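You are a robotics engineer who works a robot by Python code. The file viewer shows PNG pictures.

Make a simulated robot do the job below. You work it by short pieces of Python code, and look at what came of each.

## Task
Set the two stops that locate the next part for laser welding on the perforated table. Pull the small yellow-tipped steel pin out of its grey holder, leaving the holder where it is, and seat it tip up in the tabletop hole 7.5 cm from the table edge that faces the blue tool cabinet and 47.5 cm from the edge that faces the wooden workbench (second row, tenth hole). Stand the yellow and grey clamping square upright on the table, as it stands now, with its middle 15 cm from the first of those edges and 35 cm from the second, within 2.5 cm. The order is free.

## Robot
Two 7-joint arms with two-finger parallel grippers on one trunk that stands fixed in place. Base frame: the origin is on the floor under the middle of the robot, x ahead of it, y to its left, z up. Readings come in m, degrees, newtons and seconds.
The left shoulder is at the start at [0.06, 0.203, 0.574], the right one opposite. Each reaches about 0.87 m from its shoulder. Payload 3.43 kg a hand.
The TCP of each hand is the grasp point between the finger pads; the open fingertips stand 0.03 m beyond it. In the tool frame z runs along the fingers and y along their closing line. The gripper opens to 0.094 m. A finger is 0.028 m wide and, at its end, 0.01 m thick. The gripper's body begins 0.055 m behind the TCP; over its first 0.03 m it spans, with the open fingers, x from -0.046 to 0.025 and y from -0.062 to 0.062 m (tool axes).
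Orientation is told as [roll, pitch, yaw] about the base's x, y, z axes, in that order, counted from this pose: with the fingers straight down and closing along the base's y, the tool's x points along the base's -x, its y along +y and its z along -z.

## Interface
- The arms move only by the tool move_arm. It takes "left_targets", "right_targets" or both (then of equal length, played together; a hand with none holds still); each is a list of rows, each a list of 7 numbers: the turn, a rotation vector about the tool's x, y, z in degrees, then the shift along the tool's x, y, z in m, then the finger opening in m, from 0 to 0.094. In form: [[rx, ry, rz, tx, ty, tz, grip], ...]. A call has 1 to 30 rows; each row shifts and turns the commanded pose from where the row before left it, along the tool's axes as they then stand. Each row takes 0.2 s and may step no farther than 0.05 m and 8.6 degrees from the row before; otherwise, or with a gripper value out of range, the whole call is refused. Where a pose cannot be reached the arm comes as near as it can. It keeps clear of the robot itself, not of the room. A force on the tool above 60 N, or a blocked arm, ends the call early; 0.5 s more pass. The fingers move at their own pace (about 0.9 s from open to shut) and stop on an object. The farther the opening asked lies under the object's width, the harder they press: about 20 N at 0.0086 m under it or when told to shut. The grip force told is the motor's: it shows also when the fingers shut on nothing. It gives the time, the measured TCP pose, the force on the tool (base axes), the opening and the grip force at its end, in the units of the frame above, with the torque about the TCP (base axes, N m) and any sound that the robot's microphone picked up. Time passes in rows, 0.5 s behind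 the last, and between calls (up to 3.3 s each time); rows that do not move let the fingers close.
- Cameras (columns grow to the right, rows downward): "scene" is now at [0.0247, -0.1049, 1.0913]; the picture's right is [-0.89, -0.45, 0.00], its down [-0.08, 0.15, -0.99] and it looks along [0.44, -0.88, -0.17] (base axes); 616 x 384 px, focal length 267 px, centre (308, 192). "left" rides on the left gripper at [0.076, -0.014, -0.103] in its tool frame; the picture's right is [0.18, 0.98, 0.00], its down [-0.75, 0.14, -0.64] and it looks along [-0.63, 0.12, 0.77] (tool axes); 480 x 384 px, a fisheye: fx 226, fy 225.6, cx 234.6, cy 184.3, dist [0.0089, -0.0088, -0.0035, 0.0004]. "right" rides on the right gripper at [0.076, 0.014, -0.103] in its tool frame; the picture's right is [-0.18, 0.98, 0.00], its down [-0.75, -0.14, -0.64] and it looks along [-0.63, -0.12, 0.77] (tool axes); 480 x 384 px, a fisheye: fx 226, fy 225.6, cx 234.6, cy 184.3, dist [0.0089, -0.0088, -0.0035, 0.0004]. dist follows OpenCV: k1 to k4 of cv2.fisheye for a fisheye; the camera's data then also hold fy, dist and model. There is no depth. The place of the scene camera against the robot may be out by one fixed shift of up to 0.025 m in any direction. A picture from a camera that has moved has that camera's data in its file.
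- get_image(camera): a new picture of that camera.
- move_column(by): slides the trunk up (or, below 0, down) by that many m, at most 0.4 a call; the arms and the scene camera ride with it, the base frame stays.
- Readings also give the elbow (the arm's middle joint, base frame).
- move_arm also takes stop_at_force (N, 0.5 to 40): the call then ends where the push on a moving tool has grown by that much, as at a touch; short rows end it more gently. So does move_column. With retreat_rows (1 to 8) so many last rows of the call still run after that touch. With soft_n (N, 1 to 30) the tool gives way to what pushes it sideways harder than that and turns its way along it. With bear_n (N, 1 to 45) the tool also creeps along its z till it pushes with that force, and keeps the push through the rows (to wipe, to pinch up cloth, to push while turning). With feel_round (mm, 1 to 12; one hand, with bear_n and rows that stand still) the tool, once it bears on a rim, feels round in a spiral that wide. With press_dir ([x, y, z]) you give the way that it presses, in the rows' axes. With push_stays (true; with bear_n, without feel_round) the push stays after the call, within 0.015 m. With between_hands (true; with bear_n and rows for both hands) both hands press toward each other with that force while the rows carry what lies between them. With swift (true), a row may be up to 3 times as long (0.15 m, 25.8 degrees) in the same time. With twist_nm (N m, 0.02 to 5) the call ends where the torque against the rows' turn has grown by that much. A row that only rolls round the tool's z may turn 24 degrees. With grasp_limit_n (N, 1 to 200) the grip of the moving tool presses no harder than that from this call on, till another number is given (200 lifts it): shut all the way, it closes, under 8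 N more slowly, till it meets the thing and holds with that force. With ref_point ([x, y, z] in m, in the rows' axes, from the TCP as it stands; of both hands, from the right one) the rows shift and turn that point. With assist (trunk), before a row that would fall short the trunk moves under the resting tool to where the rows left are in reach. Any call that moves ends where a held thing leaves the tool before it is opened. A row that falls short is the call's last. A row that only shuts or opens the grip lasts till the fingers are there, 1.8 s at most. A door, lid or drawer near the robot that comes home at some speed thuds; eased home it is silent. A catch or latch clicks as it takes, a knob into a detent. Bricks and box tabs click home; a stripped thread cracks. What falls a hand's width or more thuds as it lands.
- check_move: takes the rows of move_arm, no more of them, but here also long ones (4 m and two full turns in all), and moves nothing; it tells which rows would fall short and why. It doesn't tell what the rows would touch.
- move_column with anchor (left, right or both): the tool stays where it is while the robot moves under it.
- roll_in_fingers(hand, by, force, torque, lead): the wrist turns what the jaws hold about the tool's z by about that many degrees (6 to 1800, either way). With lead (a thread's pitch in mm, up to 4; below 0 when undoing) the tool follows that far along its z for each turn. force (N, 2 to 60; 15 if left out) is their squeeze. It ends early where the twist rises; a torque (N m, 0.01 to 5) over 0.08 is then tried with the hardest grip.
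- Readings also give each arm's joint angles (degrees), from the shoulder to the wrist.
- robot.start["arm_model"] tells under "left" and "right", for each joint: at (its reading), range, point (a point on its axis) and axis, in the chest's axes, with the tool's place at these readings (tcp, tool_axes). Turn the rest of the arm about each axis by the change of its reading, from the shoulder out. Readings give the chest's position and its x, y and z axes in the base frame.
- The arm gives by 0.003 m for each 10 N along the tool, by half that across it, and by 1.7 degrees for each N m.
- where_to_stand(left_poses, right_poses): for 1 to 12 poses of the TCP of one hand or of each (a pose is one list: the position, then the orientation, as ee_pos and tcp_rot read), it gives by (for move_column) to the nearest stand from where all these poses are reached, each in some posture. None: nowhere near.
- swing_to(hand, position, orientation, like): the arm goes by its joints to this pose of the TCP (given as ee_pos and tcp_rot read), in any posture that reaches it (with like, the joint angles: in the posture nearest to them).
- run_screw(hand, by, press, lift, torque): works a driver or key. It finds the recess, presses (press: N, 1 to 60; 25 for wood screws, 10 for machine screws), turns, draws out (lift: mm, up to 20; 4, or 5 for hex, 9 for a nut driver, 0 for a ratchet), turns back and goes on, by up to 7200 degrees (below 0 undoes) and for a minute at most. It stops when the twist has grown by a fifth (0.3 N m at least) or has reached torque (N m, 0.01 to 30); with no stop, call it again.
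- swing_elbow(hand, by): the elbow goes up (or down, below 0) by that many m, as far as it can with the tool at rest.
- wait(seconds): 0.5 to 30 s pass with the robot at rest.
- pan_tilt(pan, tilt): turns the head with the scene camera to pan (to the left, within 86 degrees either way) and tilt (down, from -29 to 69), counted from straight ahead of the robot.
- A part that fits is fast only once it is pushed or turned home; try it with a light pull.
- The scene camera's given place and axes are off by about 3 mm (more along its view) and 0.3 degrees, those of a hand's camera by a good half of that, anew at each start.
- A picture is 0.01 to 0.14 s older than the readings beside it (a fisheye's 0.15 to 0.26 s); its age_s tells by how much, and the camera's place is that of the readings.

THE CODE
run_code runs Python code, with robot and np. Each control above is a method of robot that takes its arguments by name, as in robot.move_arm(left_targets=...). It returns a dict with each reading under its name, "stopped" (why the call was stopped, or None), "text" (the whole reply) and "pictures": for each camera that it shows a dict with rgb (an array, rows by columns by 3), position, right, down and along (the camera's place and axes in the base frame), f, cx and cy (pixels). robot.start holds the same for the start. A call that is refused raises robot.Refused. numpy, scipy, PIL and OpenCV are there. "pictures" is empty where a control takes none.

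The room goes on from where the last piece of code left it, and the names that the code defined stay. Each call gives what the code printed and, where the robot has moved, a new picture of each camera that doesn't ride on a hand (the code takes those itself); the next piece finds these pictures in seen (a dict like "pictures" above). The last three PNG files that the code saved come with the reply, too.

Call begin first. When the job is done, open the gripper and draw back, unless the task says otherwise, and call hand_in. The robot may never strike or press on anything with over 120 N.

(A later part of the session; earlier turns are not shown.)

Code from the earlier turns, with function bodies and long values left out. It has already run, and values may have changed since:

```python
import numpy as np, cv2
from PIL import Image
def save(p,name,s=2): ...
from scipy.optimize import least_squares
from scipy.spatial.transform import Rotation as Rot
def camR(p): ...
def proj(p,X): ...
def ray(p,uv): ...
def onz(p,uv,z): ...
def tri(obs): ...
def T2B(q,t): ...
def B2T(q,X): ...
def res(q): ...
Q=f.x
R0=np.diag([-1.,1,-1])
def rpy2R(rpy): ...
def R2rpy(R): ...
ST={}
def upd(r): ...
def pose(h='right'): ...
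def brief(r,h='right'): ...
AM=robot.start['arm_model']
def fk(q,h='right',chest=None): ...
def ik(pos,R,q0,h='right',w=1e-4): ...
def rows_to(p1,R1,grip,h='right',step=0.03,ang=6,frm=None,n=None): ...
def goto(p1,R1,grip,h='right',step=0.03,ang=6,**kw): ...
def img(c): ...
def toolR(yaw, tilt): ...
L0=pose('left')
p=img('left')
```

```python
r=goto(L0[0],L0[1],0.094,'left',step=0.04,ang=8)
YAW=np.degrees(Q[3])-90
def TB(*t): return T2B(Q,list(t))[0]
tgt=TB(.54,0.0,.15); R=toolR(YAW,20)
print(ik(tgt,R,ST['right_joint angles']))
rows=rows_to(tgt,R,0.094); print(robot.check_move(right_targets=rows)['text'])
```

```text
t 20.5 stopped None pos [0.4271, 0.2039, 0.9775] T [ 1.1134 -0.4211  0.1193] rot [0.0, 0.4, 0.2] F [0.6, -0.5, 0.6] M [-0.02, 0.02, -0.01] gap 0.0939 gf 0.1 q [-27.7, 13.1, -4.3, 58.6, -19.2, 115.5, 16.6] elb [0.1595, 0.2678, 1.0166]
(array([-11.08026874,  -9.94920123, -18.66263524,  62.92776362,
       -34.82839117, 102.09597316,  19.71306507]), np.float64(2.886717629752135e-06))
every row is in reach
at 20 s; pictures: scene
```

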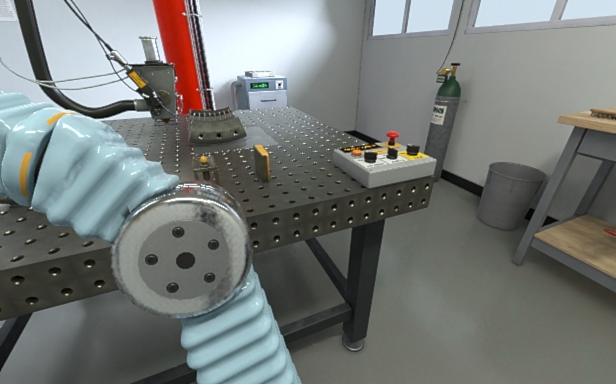

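```python
r=goto(tgt,R,0.094)
def hs(p,name,s=3):
    Image.fromarray(p['rgb'][::-1,::-1]).resize((480*s,384*s),Image.LANCZOS).save(name)
def unf(x,y,s=3): # flipped, scaled picture coords -> raw pixel coords
    return np.array([479-((x+0.5)/s-0.5),383-((y+0.5)/s-0.5)])
H=[]
robot.wait(seconds=0.5)
p=img('right'); H.append(p); hs(p,'h.png')
```

```text
t 24.4 stopped None pos [0.3159, -0.5005, 1.0098] T [5.382e-01 4.000e-04 1.516e-01] rot [0.0, -19.8, -45.1] F [0.1, 0.4, 0.5] M [0.03, -0.02, 0.03] gap 0.0941 gf 0.0 q [-8.5, -9.7, -16.9, 62.0, -34.1, 102.6, 18.9] elb [0.0388, -0.3351, 1.0124]
at 25 s; pictures: scene, h.png
```

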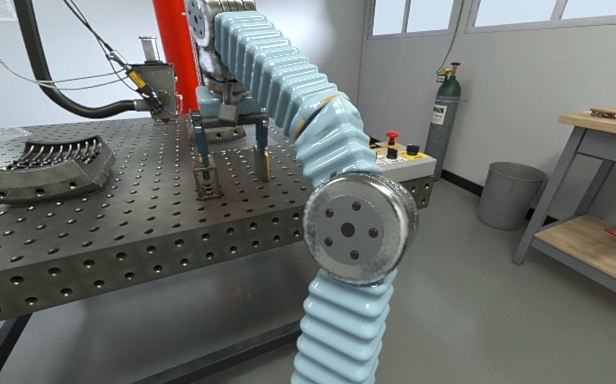

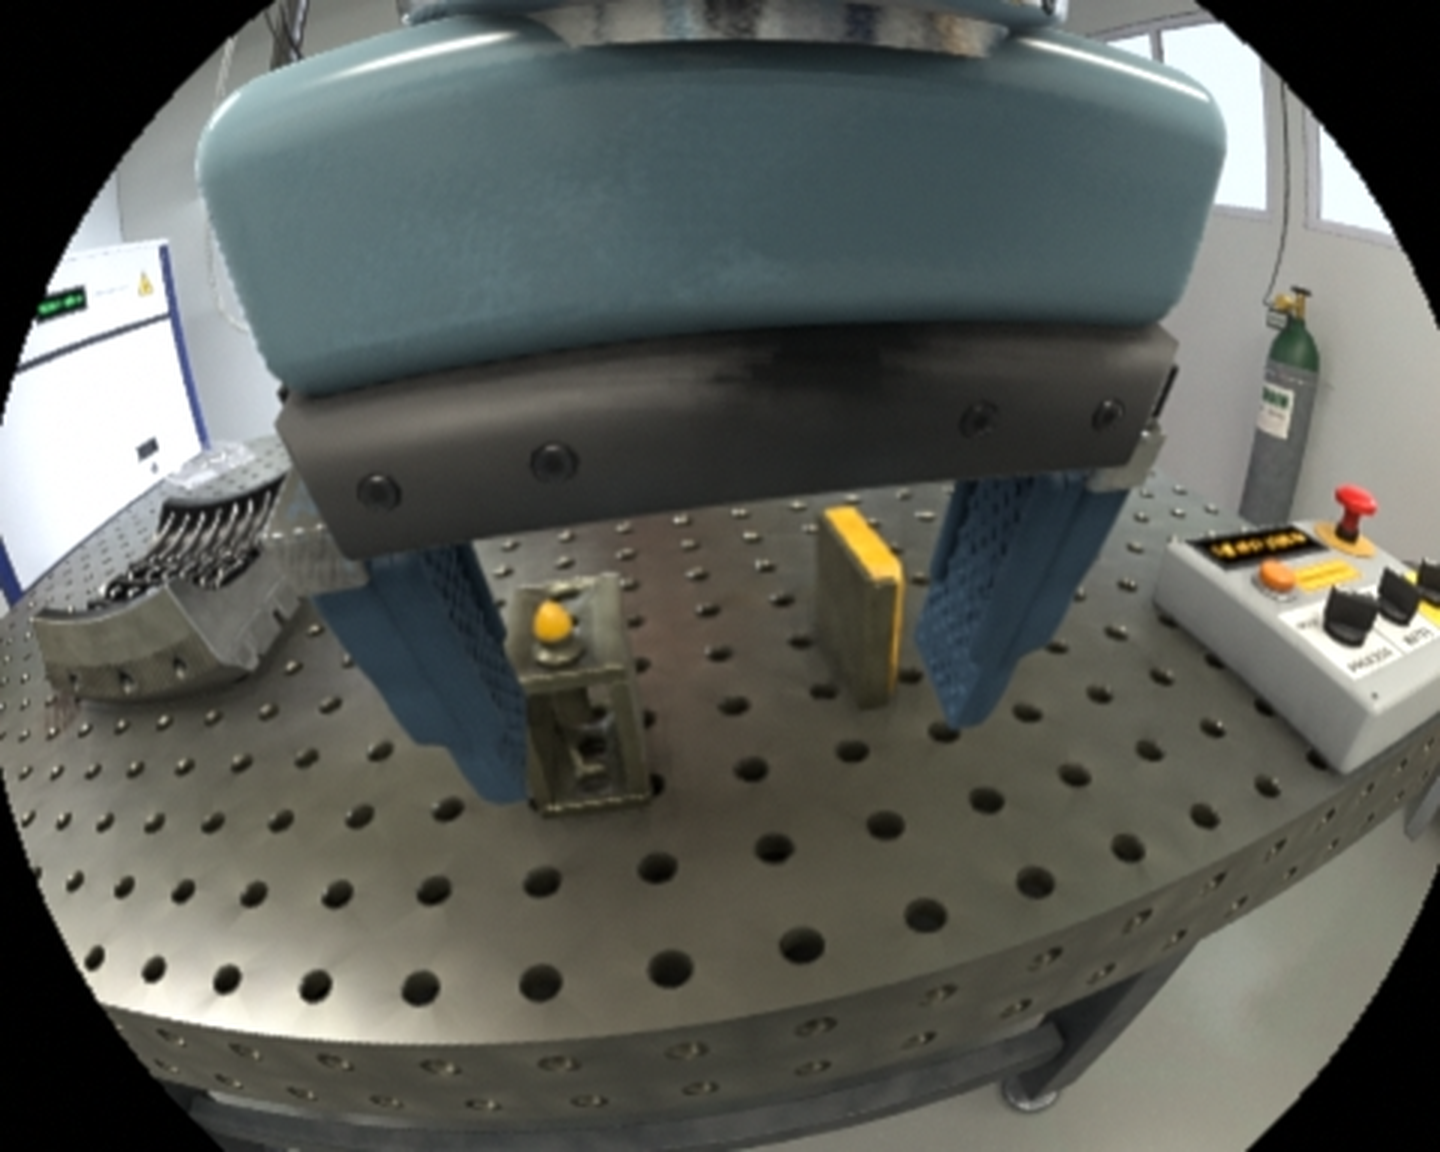

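```python
HP=[pose()]
for uv in [(540,983),(670,969),(801,945),(925,915),(542,882),(657,868),(774,848),(885,825),(986,800)]:
    print(B2T(Q,onz(H[0],unf(*uv),Q[2]))[0].round(4))
def snap():
    upd(robot.wait(seconds=0.6)); p=img('right'); p['tcp']=pose(); H.append(p); return p
H[0]['tcp']=pose()
for t,yaw,tilt in [((.60,0.03,.13),YAW,20),((.47,0.05,.10),YAW,15),((.36,0.05,.12),YAW-15,20),((.46,0.04,.13),YAW+20,25)]:
    rows=rows_to(TB(*t),toolR(yaw,tilt),0.094); c=robot.check_move(right_targets=rows)['text']; print(c)
    if 'every row' not in c: continue
    r=goto(TB(*t),toolR(yaw,tilt),0.094); snap()
m=[h['rgb'][::-1,::-1] for h in H[1:5]]
while len(m)<4: m.append(m[0])
Image.fromarray(np.vstack([np.hstack(m[:2]),np.hstack(m[2:])])).resize((1920,1536),Image.LANCZOS).save('m.png')
```

```text
[0.6151 0.0169 0.    ]
[0.5673 0.0168 0.    ]
[0.5196 0.0172 0.    ]
[0.4718 0.0172 0.    ]
[0.6148 0.0645 0.    ]
[0.5673 0.0644 0.    ]
[0.5193 0.0647 0.    ]
[0.4717 0.0647 0.    ]
[0.4241 0.0646 0.    ]
every row is in reach
t 26.0 stopped None pos [0.382, -0.476, 0.9878] T [0.6023 0.0295 0.1296] rot [0.0, -20.2, -45.2] F [-0.2, -0.5, 0.4] M [0.01, 0.03, -0.03] gap 0.0941 gf 0.1 q [-8.9, -3.4, -15.8, 63.2, -32.4, 97.3, 24.7] elb [0.0762, -0.3267, 1.0138]
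every row is in reach
t 28.1 stopped None pos [0.3, -0.5832, 0.9584] T [0.4686 0.0478 0.1002] rot [0.2, -15.2, -45.2] F [0.1, -0.5, -0.6] M [-0.01, 0.0, 0.0] gap 0.0941 gf 0.1 q [2.3, -3.9, -32.4, 59.0, -19.9, 96.1, 0.9] elb [0.0663, -0.3424, 1.0105]
every row is in reach
t 29.9 stopped None pos [0.2261, -0.6591, 0.9776] T [0.3627 0.0496 0.1194] rot [0.0, -19.4, -60.4] F [-0.9, 0.6, 0.3] M [0.03, 0.0, -0.01] gap 0.0941 gf 0.0 q [14.0, 1.1, -45.9, 45.8, -8.4, 96.1, -4.7] elb [0.084, -0.3514, 1.0063]
every row is in reach
t 32.2 stopped None pos [0.2886, -0.586, 0.9877] T [0.4585 0.0418 0.1295] rot [0.1, -25.2, -25.2] F [0.0, 0.2, -0.9] M [-0.04, -0.04, 0.0] gap 0.0941 gf 0.0 q [1.9, -9.7, -32.0, 59.2, -14.7, 91.6, -19.8] elb [0.0324, -0.3389, 1.0099]
at 33 s; pictures: scene, m.png
```

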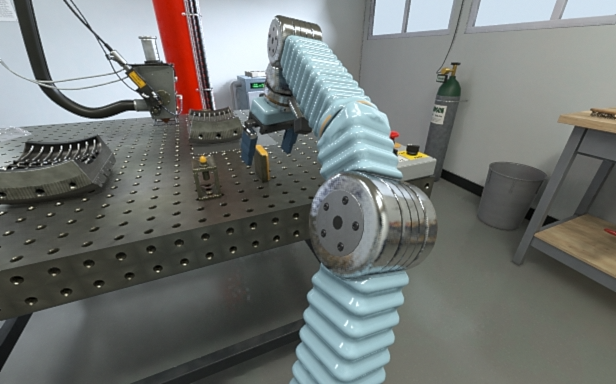

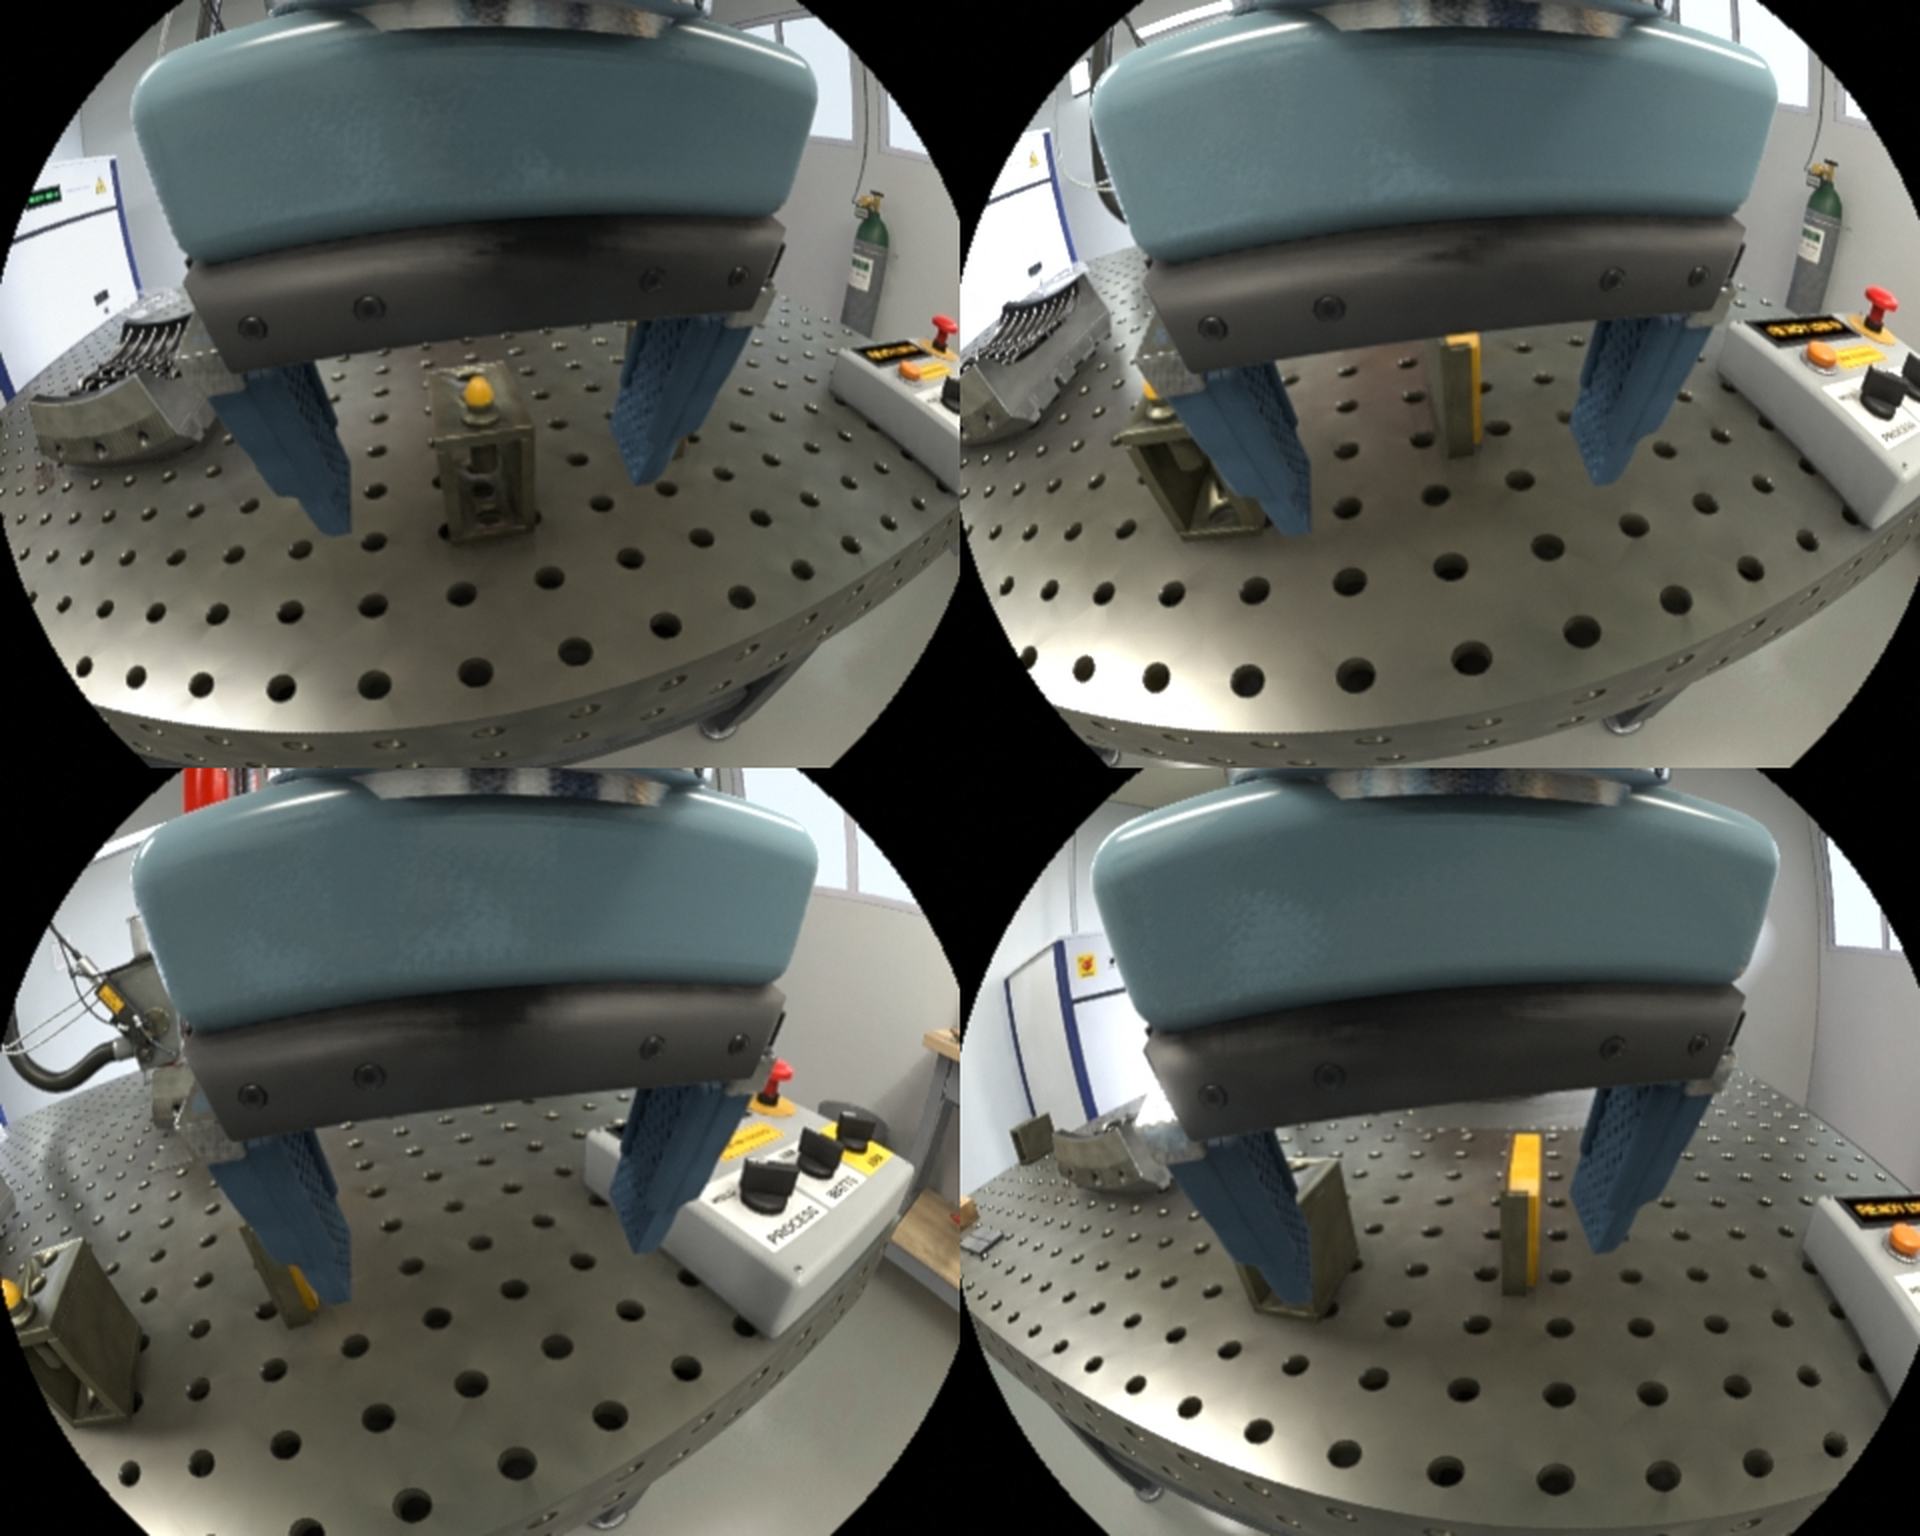

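```python
Q0=Q.copy()
pts=[((540,983),.625,.025),((670,969),.575,.025),((801,945),.525,.025),((925,915),.475,.025),((542,882),.625,.075),((657,868),.575,.075),((774,848),.525,.075),((885,825),.475,.075),((986,800),.425,.075)]
f=least_squares(lambda q: np.concatenate([proj(H[0],T2B(q,[x,y,0]))[0]-unf(*uv) for uv,x,y in pts]),Q[:4]); print(f.x,f.fun.std()); Q=f.x
def rect(p,q,x0,x1,y0,y1,res=0.0005,z=0):
    xs=np.arange(x1,x0,-res); ys=np.arange(y1,y0,-res); XX,YY=np.meshgrid(xs,ys)
    uv=proj(p,T2B(q,np.c_[XX.ravel(),YY.ravel(),np.full(XX.size,z)])).astype(np.float32)
    return cv2.remap(p['rgb'],uv[:,0].reshape(XX.shape),uv[:,1].reshape(XX.shape),cv2.INTER_CUBIC),xs,ys
def holes(p,q,cols=range(4,17),rws=range(0,3)):
    out=[]
    for i in cols:
        for j in rws:
            x=.025+.05*i;y=.025+.05*j
            uv=proj(p,T2B(q,[x,y,0]))[0]
            if not(25<uv[0]<455 and 12<uv[1]<370): continue
            im,xs,ys=rect(p,q,x-.016,x+.016,y-.016,y+.016,0.00025)
            g=im.astype(float).mean(2); bd=np.r_[g[0],g[-1],g[:,0],g[:,-1]]
            bg=np.median(bd)
            if bd.min()<0.7*bg or (im[...,2].astype(float)-im[...,0]).mean()>10: continue
            lo=np.percentile(g,12)
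            if lo>0.65*bg: continue
            mk=(g<(bg+lo)/2).astype(np.uint8)
            cs,_=cv2.findContours(mk,cv2.RETR_EXTERNAL,cv2.CHAIN_APPROX_NONE)
            c=cv2.convexHull(max(cs,key=cv2.contourArea)); M=cv2.moments(c)
            if M['m00']==0: continue
            d=2*np.sqrt(M['m00']/np.pi)*.00025; (cx,cy),rr=cv2.minEnclosingCircle(c)
            if not(.0145<d<.0185) or 2*rr*.00025>d*1.15: continue
            X=np.array([xs[0]-M['m10']/M['m00']*.00025,ys[0]-M['m01']/M['m00']*.00025,0])
            out.append((x,y,proj(p,T2B(q,X))[0],d,X[:2]-[x,y]))
    return out
D=[holes(p,Q) for p in H]
for d in D: print(len(d),np.mean([h[3] for h in d]).round(4),np.mean([h[4] for h in d],0).round(4),np.std([h[4] for h in d],0).round(4))
def corr(p,c):
    # c: camera-frame correction (rotvec, shift)
    p=dict(p); R=camR(p); Rn=Rot.from_rotvec(c[:3]).as_matrix()@R
    p['position']=p['position']+R.T@c[3:6]; p['right'],p['down'],p['along']=Rn; return p
def calib(H,D,Q):
    def rs(v):
        o=[]
        for k,(p,d) in enumerate(zip(H,D)):
            if not d: continue
            e=v[10+6*k:16+6*k]
            pc=corr(p,v[4:10]+e); o.append(((proj(pc,T2B(v[:4],[[h[0],h[1],0] for h in d]))-np.array([h[2] for h in d]))/0.3).ravel())
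        o.append(v[4:7]/np.radians(.2)); o.append(v[7:10]/.002)
        e=v[10:].reshape(-1,6); o.append((e[:,:3]/np.radians(.07)).ravel()); o.append((e[:,3:]/.0003).ravel())
        return np.concatenate(o)
    f=least_squares(rs,np.r_[Q[:4],np.zeros(6+6*len(H))],loss='soft_l1',x_scale=1e-3); cov=np.linalg.inv(f.jac.T@f.jac)
    print('Q',f.x[:4].round(4),np.degrees(f.x[3]),'cam',np.degrees(f.x[4:7]).round(2),f.x[7:10].round(4),'rms',f.fun.std(),'sd',np.sqrt(np.diag(cov))[:10].round(4))
    print((f.x[10:].reshape(-1,6)*[57.3,57.3,57.3,1e3,1e3,1e3]).round(2))
    return f.x[:4],f.x[4:10],f.x[10:].reshape(-1,6)
Q,CC,EE=calib(H,D,Q)
HC=[corr(p,CC+e) for p,e in zip(H,EE)]
im,xs,ys=rect(HC[3],Q,0.0,0.7,-0.03,0.3); Image.fromarray(im).save('r.png')
def crop(p,X,w=40,s=10):
    uv=proj(p,X)[0]; u0=int(uv[0])-w; v0=int(uv[1])-w
    im=Image.fromarray(p['rgb']).crop((u0,v0,u0+2*w,v0+2*w)).resize((2*w*s,2*w*s),Image.BICUBIC)
    return np.array(im)[::-1,::-1],(u0,v0,w,s)
a,ia=crop(HC[0],TB(.605,.135,.07),50,8); b,ib=crop(HC[1],TB(.605,.135,.07),50,8)
Image.fromarray(np.hstack([a,b])).save('c.png')
```

```text
[-0.07260807 -0.88299615  0.84754778  0.78217599] 0.10361306239079257
31 0.0164 [ 0.0002 -0.0003] [0.0005 0.0004]
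29 0.0164 [ 0.0022 -0.0012] [0.0009 0.0005]
25 0.0167 [0.0013 0.0003] [0.001  0.0002]
15 0.0167 [0.0008 0.0002] [0.0003 0.0002]
33 0.0166 [0.0012 0.0002] [0.0005 0.0004]
Q [-0.0711 -0.8832  0.8493  0.7833] 44.87865472824394 cam [0.36 0.03 0.09] [ 0.0007  0.0001 -0.0007] rms 0.47194255609995484 sd [0.0012 0.0011 0.002  0.0022 0.0014 0.0019 0.0013 0.0009 0.0018 0.0012]
[[-0.   -0.08 -0.    0.56  0.04 -0.57]
 [ 0.08  0.01  0.07 -0.3   0.63 -0.06]
 [-0.    0.05 -0.02  0.04 -0.33  0.45]
 [-0.01 -0.04 -0.01  0.02 -0.06  0.07]
 [-0.01  0.04 -0.01 -0.1  -0.03 -0.01]]
at 33 s; pictures: r.png, c.png
```

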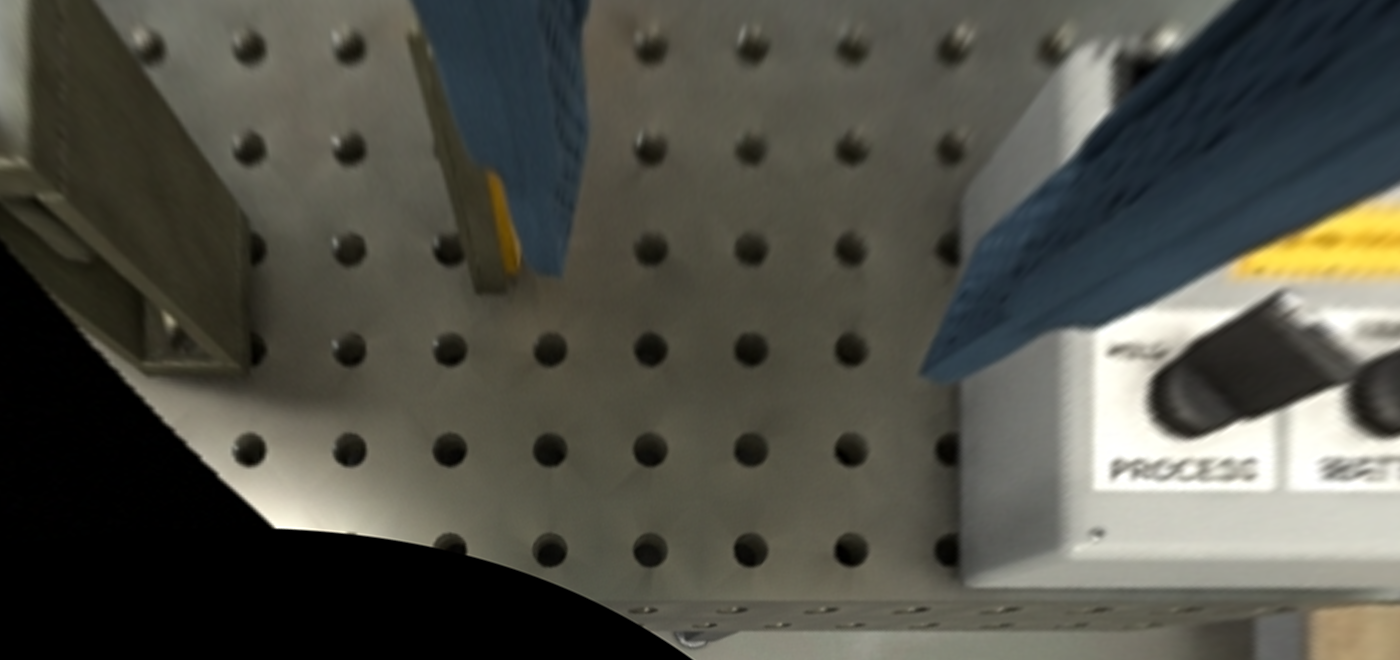

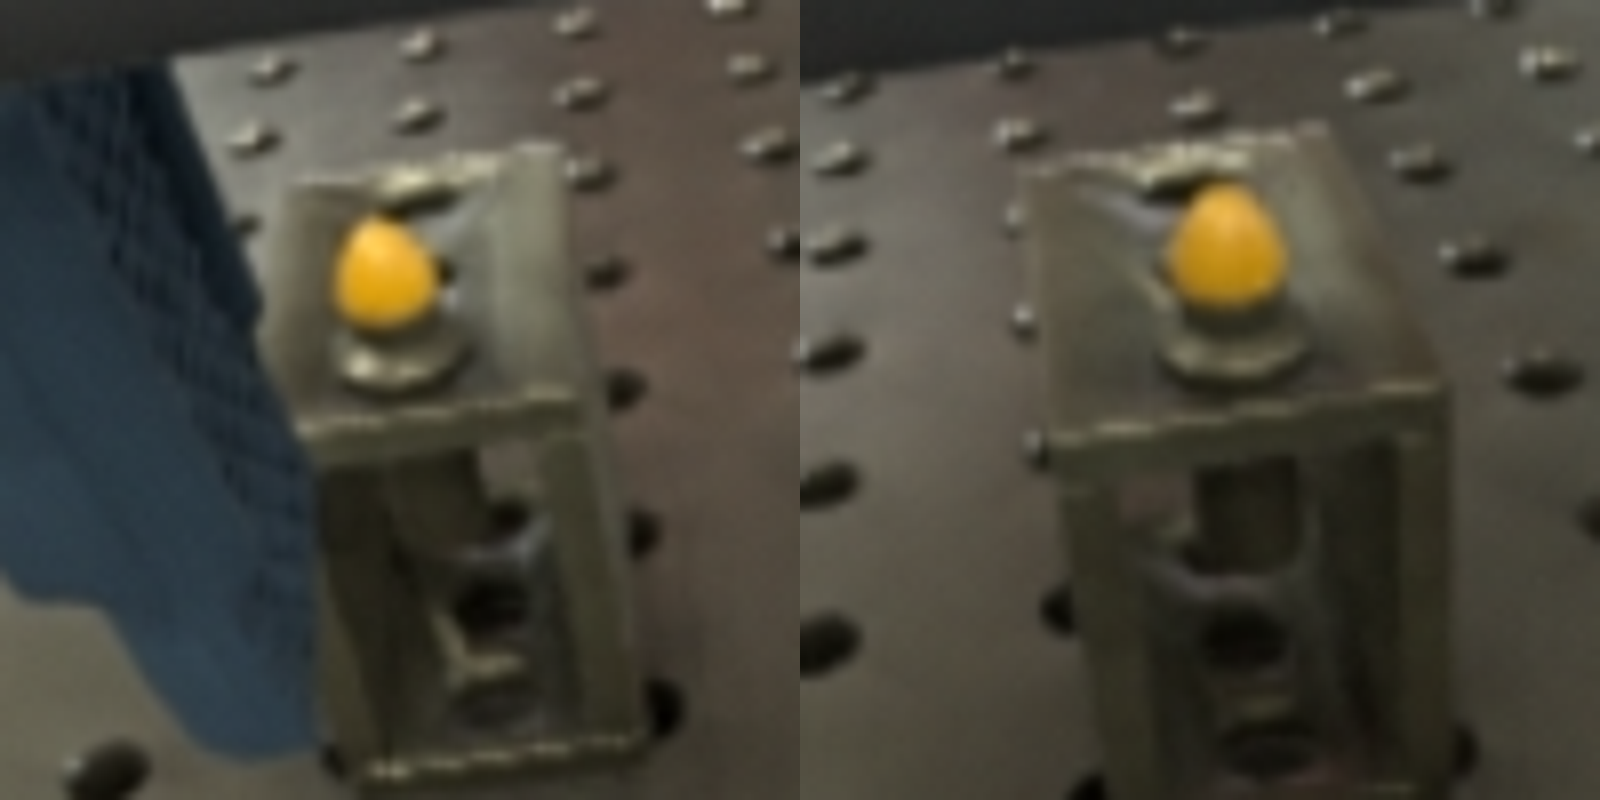

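```python
cs=[crop(HC[k],TB(.455,.18,.04),45,7) for k in (0,2,4)]
Image.fromarray(np.hstack([c[0] for c in cs])).save('c.png'); print([c[1] for c in cs])
def uncrop(info,x,y):
    u0,v0,w,s=info; n=2*w*s
    return np.array([u0+(n-x)/s-0.5,v0+(n-y)/s-0.5])
```

```text
[(148, 131, 45, 7), (190, 148, 45, 7), (156, 110, 45, 7)]
at 33 s; pictures: c.png
```

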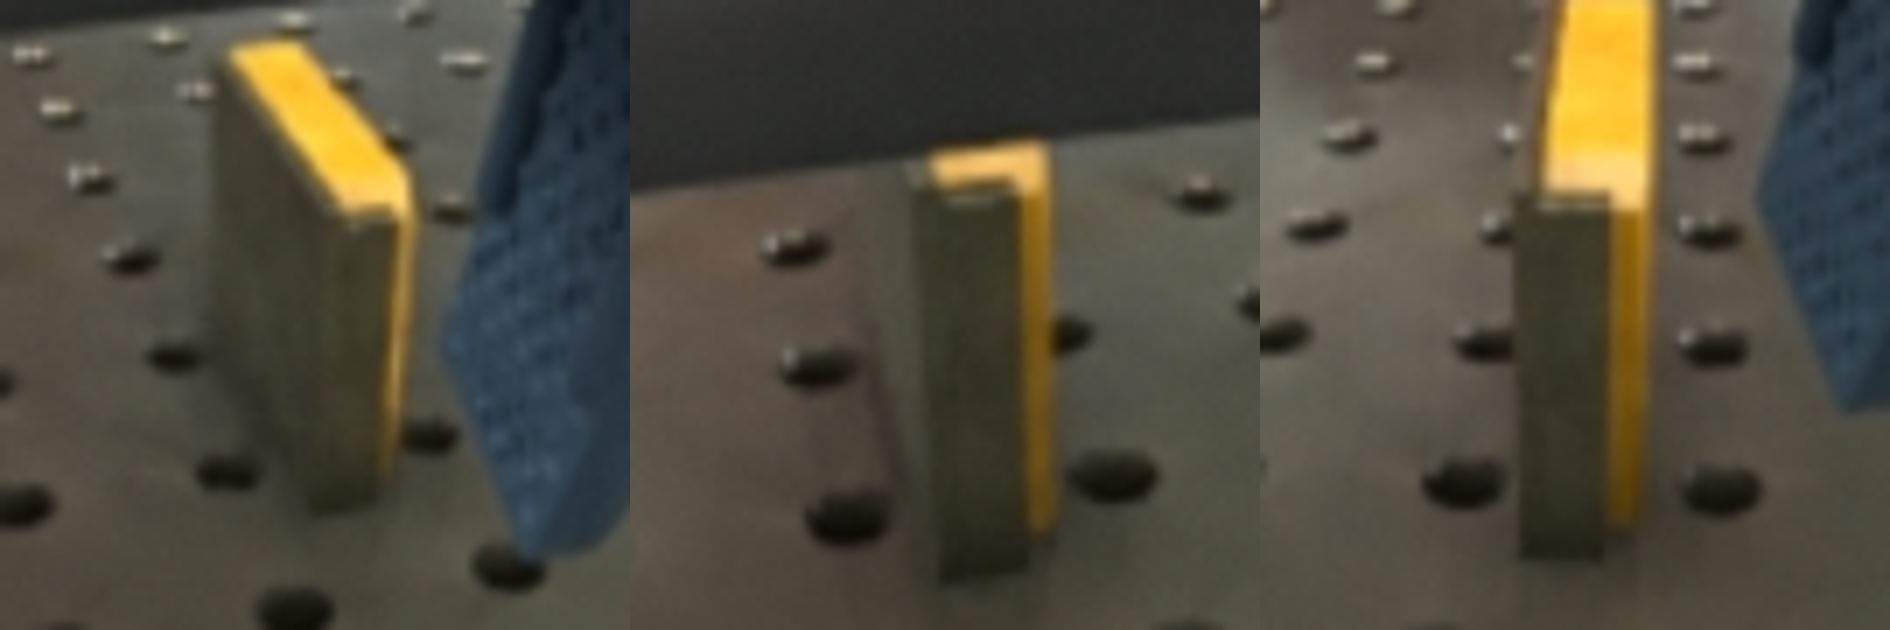

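```python
I=[c[1] for c in cs]; V=[HC[0],HC[2],HC[4]]
def t3(l):
    X,e=tri([(V[k],uncrop(I[k],x-630*k,y)) for k,(x,y) in l.items()]); return B2T(Q,X)[0].round(4),e
print('bot L',t3({0:(310,515),1:(941,584),2:(1520,559)}))
print('bot R',t3({0:(377,506),1:(1029,571),2:(1605,560)}))
print('top L',t3({0:(328,222),1:(915,203),2:(1514,203)}))
print('top R',t3({0:(398,213),1:(1020,188),2:(1610,203)}))
for k,(x,y) in [(0,(310,515)),(1,(941,584)),(2,(1520,559)),(0,(377,506)),(1,(1029,571)),(2,(1605,560)),(0,(210,315))]:
    print(B2T(Q,onz(V[k],uncrop(I[k],x-630*k,y),Q[2]))[0].round(4))
X,e=tri([(HC[0],uncrop(I[0],300,42)),(HC[4],unf(1540-960,1134-768,2))]); print('far top R',B2T(Q,X),e)
X,e=tri([(HC[0],uncrop(I[0],230,46)),(HC[4],unf(1516-960,1134-768,2))]); print('far top L(yellow)',B2T(Q,X),e)
print('yellow near R',t3({0:(413,185),1:(1048,152),2:(1650,165)}))
X,e=tri([(HC[0],uncrop(ia,385,272)),(HC[1],uncrop(ib,1226-800,247))]); print('yellow ctr',B2T(Q,X),e)
X,e=tri([(HC[0],uncrop(ia,578,388)),(HC[1],uncrop(ib,1445-800,382))]); print('holder top FR',B2T(Q,X),e)
X,e=tri([(HC[0],uncrop(ia,560,148)),(HC[1],uncrop(ib,1325-800,128))]); print('holder top BR',B2T(Q,X),e)
X,e=tri([(HC[0],uncrop(ia,288,184)),(HC[1],uncrop(ib,1022-800,172))]); print('holder top BL',B2T(Q,X),e)
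```

```text
bot L (array([0.4621, 0.1526, 0.0014]), [array([-0.1, -0.4]), array([0.1, 0.2]), array([-0. ,  0.3])])
bot R (array([0.4463, 0.152 , 0.0016]), [array([ 0., -0.]), array([0. , 0.2]), array([ 0. , -0.2])])
top L (array([0.4618, 0.1523, 0.0772]), [array([ 0.1, -0.3]), array([-0.2,  0.3]), array([0.1, 0.2])])
top R (array([0.4463, 0.1529, 0.0769]), [array([-0.1, -0.1]), array([0.1, 0.1]), array([-0.1,  0. ])])
[0.4613 0.1551 0.    ]
[0.4618 0.1537 0.    ]
[0.4622 0.1536 0.    ]
[0.4455 0.1539 0.    ]
[0.446  0.1535 0.    ]
[0.4464 0.1542 0.    ]
[0.4605 0.2424 0.    ]
far top R [[0.43936535 0.23470208 0.08053827]] [array([-0.,  0.]), array([ 0. , -0.1])]
far top L(yellow) [[0.45672994 0.23681967 0.08018515]] [array([ 0. , -0.2]), array([-0. ,  0.3])]
yellow near R (array([0.44  , 0.1606, 0.0789]), [array([0. , 0.2]), array([0.1, 0.5]), array([ 0. , -0.7])])
yellow ctr [[0.60012356 0.12552013 0.09717396]] [array([0., 0.]), array([-0., -0.])]
holder top FR [[0.5741423  0.11521305 0.07860725]] [array([-0. , -0.2]), array([0. , 0.2])]
holder top BR [[0.57471851 0.18928575 0.08117087]] [array([0.1, 0.2]), array([-0.1, -0.2])]
holder top BL [[0.62507776 0.18696813 0.08235486]] [array([-0. , -0.2]), array([0. , 0.2])]
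at 33 s; pictures: none, as the robot has not moved
```

```python
YAW=np.degrees(Q[3])-90
RS=toolR(YAW,35)
G=TB(.451,.196,.060)
pre=G-0.08*RS[:,2]
rows=rows_to(pre,RS,0.06)+rows_to(G,RS,.06,frm=(pre,RS))+rows_to(G+[0,0,.025],RS,.06,frm=(G,RS))+rows_to(TB(.35,.148,.085),RS,.06,frm=(G+[0,0,.025],RS))+rows_to(TB(.35,.148,.06),RS,.06,frm=(TB(.35,.148,.085),RS))
c=robot.check_move(right_targets=rows)['text']; print(c)
if 'every row' in c:
    r=goto(pre,RS,0.06); p=snap(); hs(p,'h.png')
```

```text
every row is in reach
t 34.1 stopped None pos [0.3535, -0.6722, 0.9742] T [0.4498 0.1501 0.1249] rot [-0.2, -34.9, -44.9] F [0.1, -0.2, -0.5] M [-0.01, 0.0, 0.02] gap 0.0601 gf 0.1 q [9.4, 4.6, -41.1, 50.4, -4.6, 75.6, -9.6] elb [0.1091, -0.3484, 1.0028]
at 35 s; pictures: scene, h.png
```

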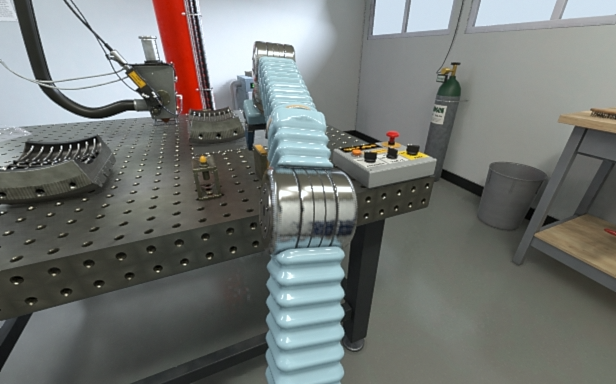

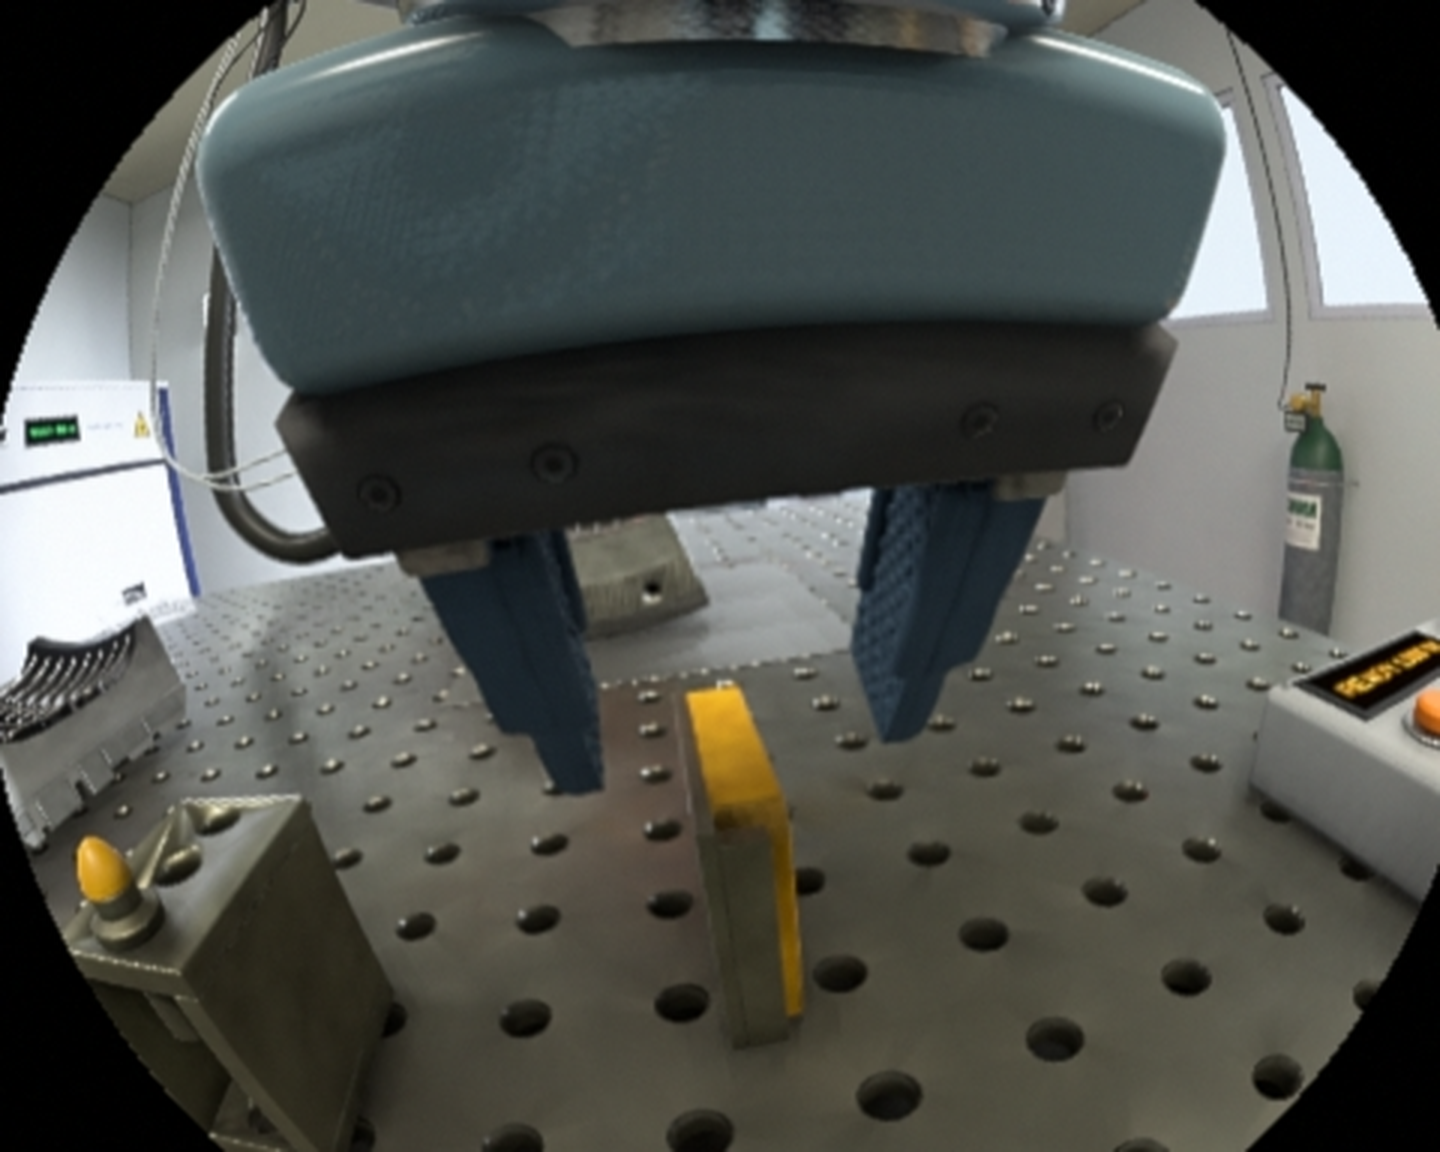

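```python
r=goto(G,RS,0.06,step=0.01,stop_at_force=6); p=snap(); hs(p,'h.png')
```

```text
t 38.3 stopped None pos [0.3859, -0.7032, 0.9114] T [0.4509 0.1949 0.0621] rot [-0.2, -34.9, -44.8] F [-0.2, 0.1, -0.5] M [0.0, 0.0, -0.04] gap 0.0601 gf 0.0 q [15.3, 10.1, -41.7, 55.8, 2.9, 65.6, -13.1] elb [0.1395, -0.3579, 0.9895]
at 39 s; pictures: scene, h.png
```

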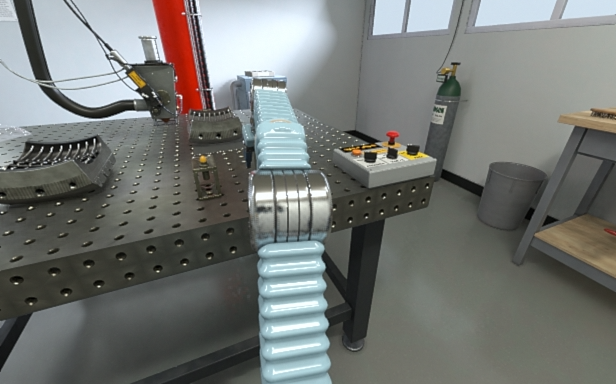

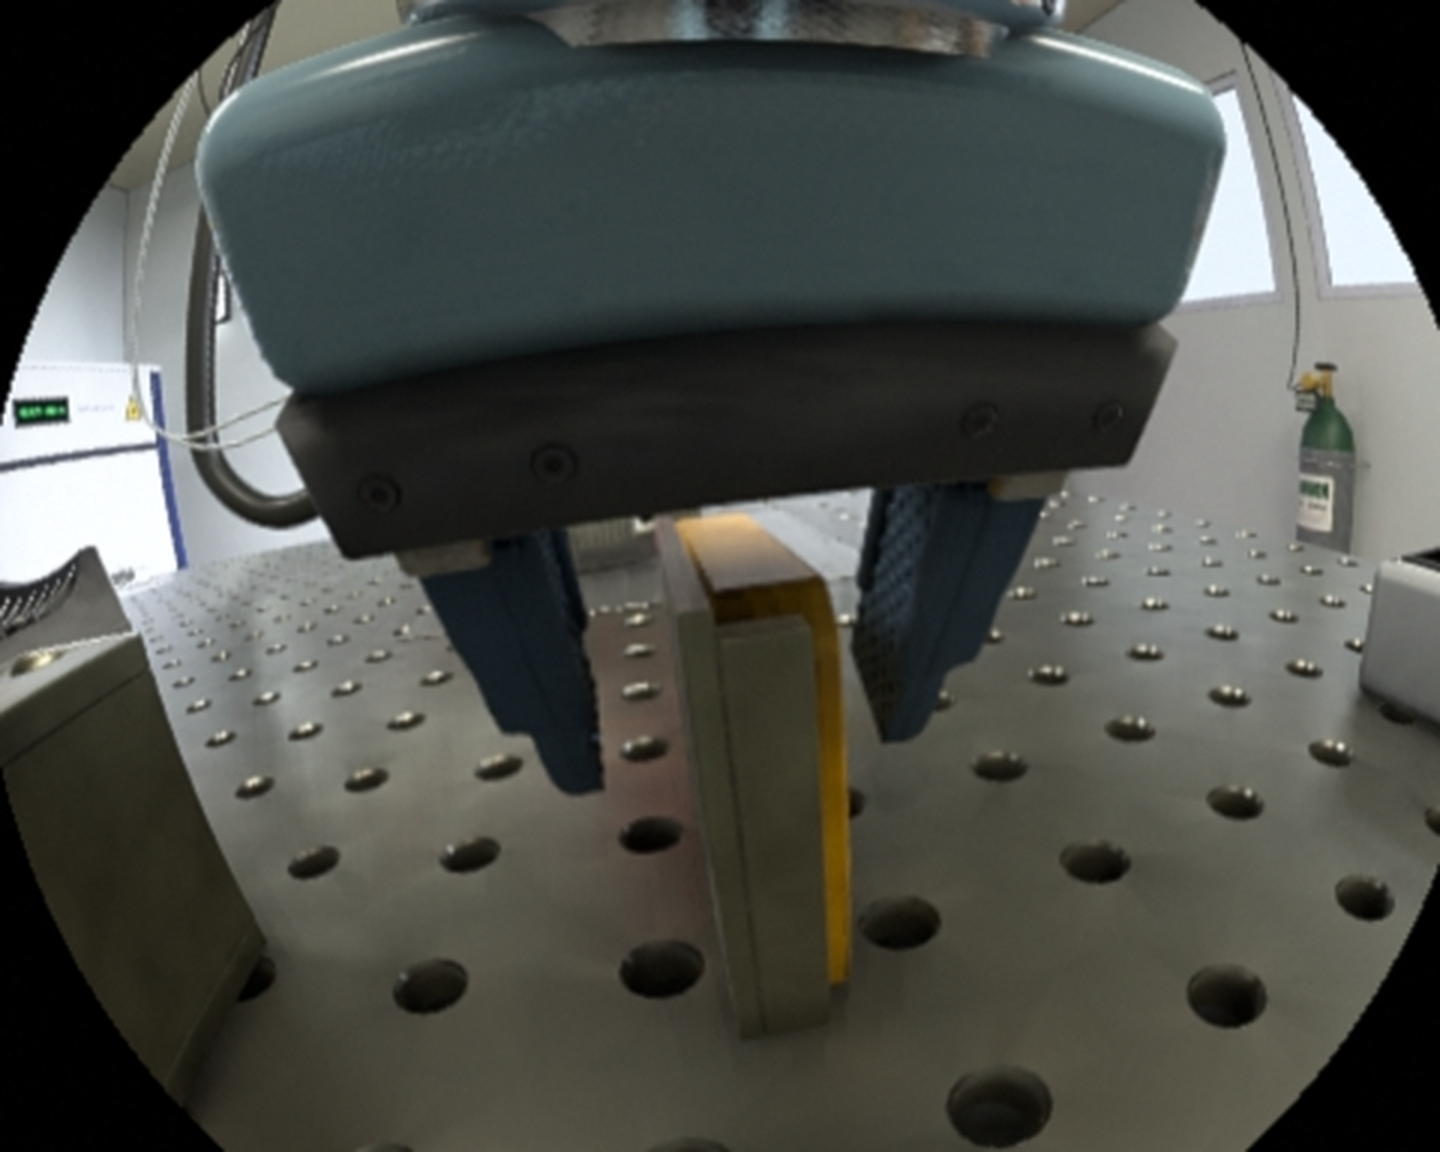

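```python
def grip(g,n=1,**kw):
    r=upd(robot.move_arm(right_targets=[[0,0,0,0,0,0,g]]*n,**kw)); brief(r); return r
def shift(d,g,n=None,step=0.01,**kw):
    d=np.array(d,float); R=pose()[1]
    if n is None: n=max(1,int(np.ceil(np.linalg.norm(d)/step)))
    r=upd(robot.move_arm(right_targets=[[0,0,0,*[float(x) for x in R.T@d/n],g]]*n,**kw)); brief(r); return r
def dT(*t): return TB(*t)-TB(0,0,0)
grip(0.036); grip(0.0); brief(upd(robot.wait(seconds=0.6)))
GS=pose()
if 0.015<ST['right_finger_gap']<0.03:
    shift([0,0,0.025],0.0,step=0.005)
    p=snap(); hs(p,'h.png'); brief(ST)
```

```text
t 39.5 stopped None pos [0.3863, -0.7031, 0.9115] T [0.4512 0.1952 0.0622] rot [-0.2, -35.0, -45.4] F [-0.1, 0.4, 0.1] M [-0.01, 0.02, 0.0] gap 0.0361 gf 0.0 q [15.0, 10.2, -41.8, 55.7, 2.5, 65.6, -12.3] elb [0.1377, -0.3615, 0.9886]
t 40.1 stopped None pos [0.3862, -0.7032, 0.9115] T [0.4511 0.1952 0.0622] rot [0.0, -34.9, -45.5] F [0.4, 0.9, 1.2] M [0.12, -0.05, 0.07] gap 0.0271 gf 20.1 q [15.3, 10.3, -41.8, 55.5, 2.9, 65.8, -12.5] elb [0.1411, -0.3608, 0.9906]
t 40.7 stopped None pos [0.3861, -0.7032, 0.9115] T [0.451  0.1951 0.0622] rot [-0.1, -34.7, -45.6] F [0.3, 1.5, 1.4] M [0.11, -0.01, 0.04] gap 0.0271 gf 20.3 q [15.3, 10.3, -41.8, 55.5, 2.8, 65.8, -12.5] elb [0.1411, -0.3608, 0.9906]
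t 42.2 stopped None pos [0.3866, -0.7032, 0.9347] T [0.4513 0.1954 0.0854] rot [-0.1, -34.9, -45.3] F [-0.6, 1.5, -0.2] M [-0.01, -0.02, 0.06] gap 0.0266 gf 19.8 q [17.6, 12.6, -41.6, 47.7, 5.0, 71.7, -13.0] elb [0.15, -0.3652, 0.9865]
t 42.8 stopped None pos [0.3867, -0.7032, 0.9347] T [0.4514 0.1955 0.0854] rot [-0.1, -34.9, -45.3] F [0.2, -0.8, 0.6] M [0.09, 0.02, 0.0] gap 0.0266 gf 19.5 q [17.6, 12.6, -41.6, 47.7, 5.0, 71.7, -13.0] elb [0.15, -0.3652, 0.9865]
at 43 s; pictures: scene, h.png
```

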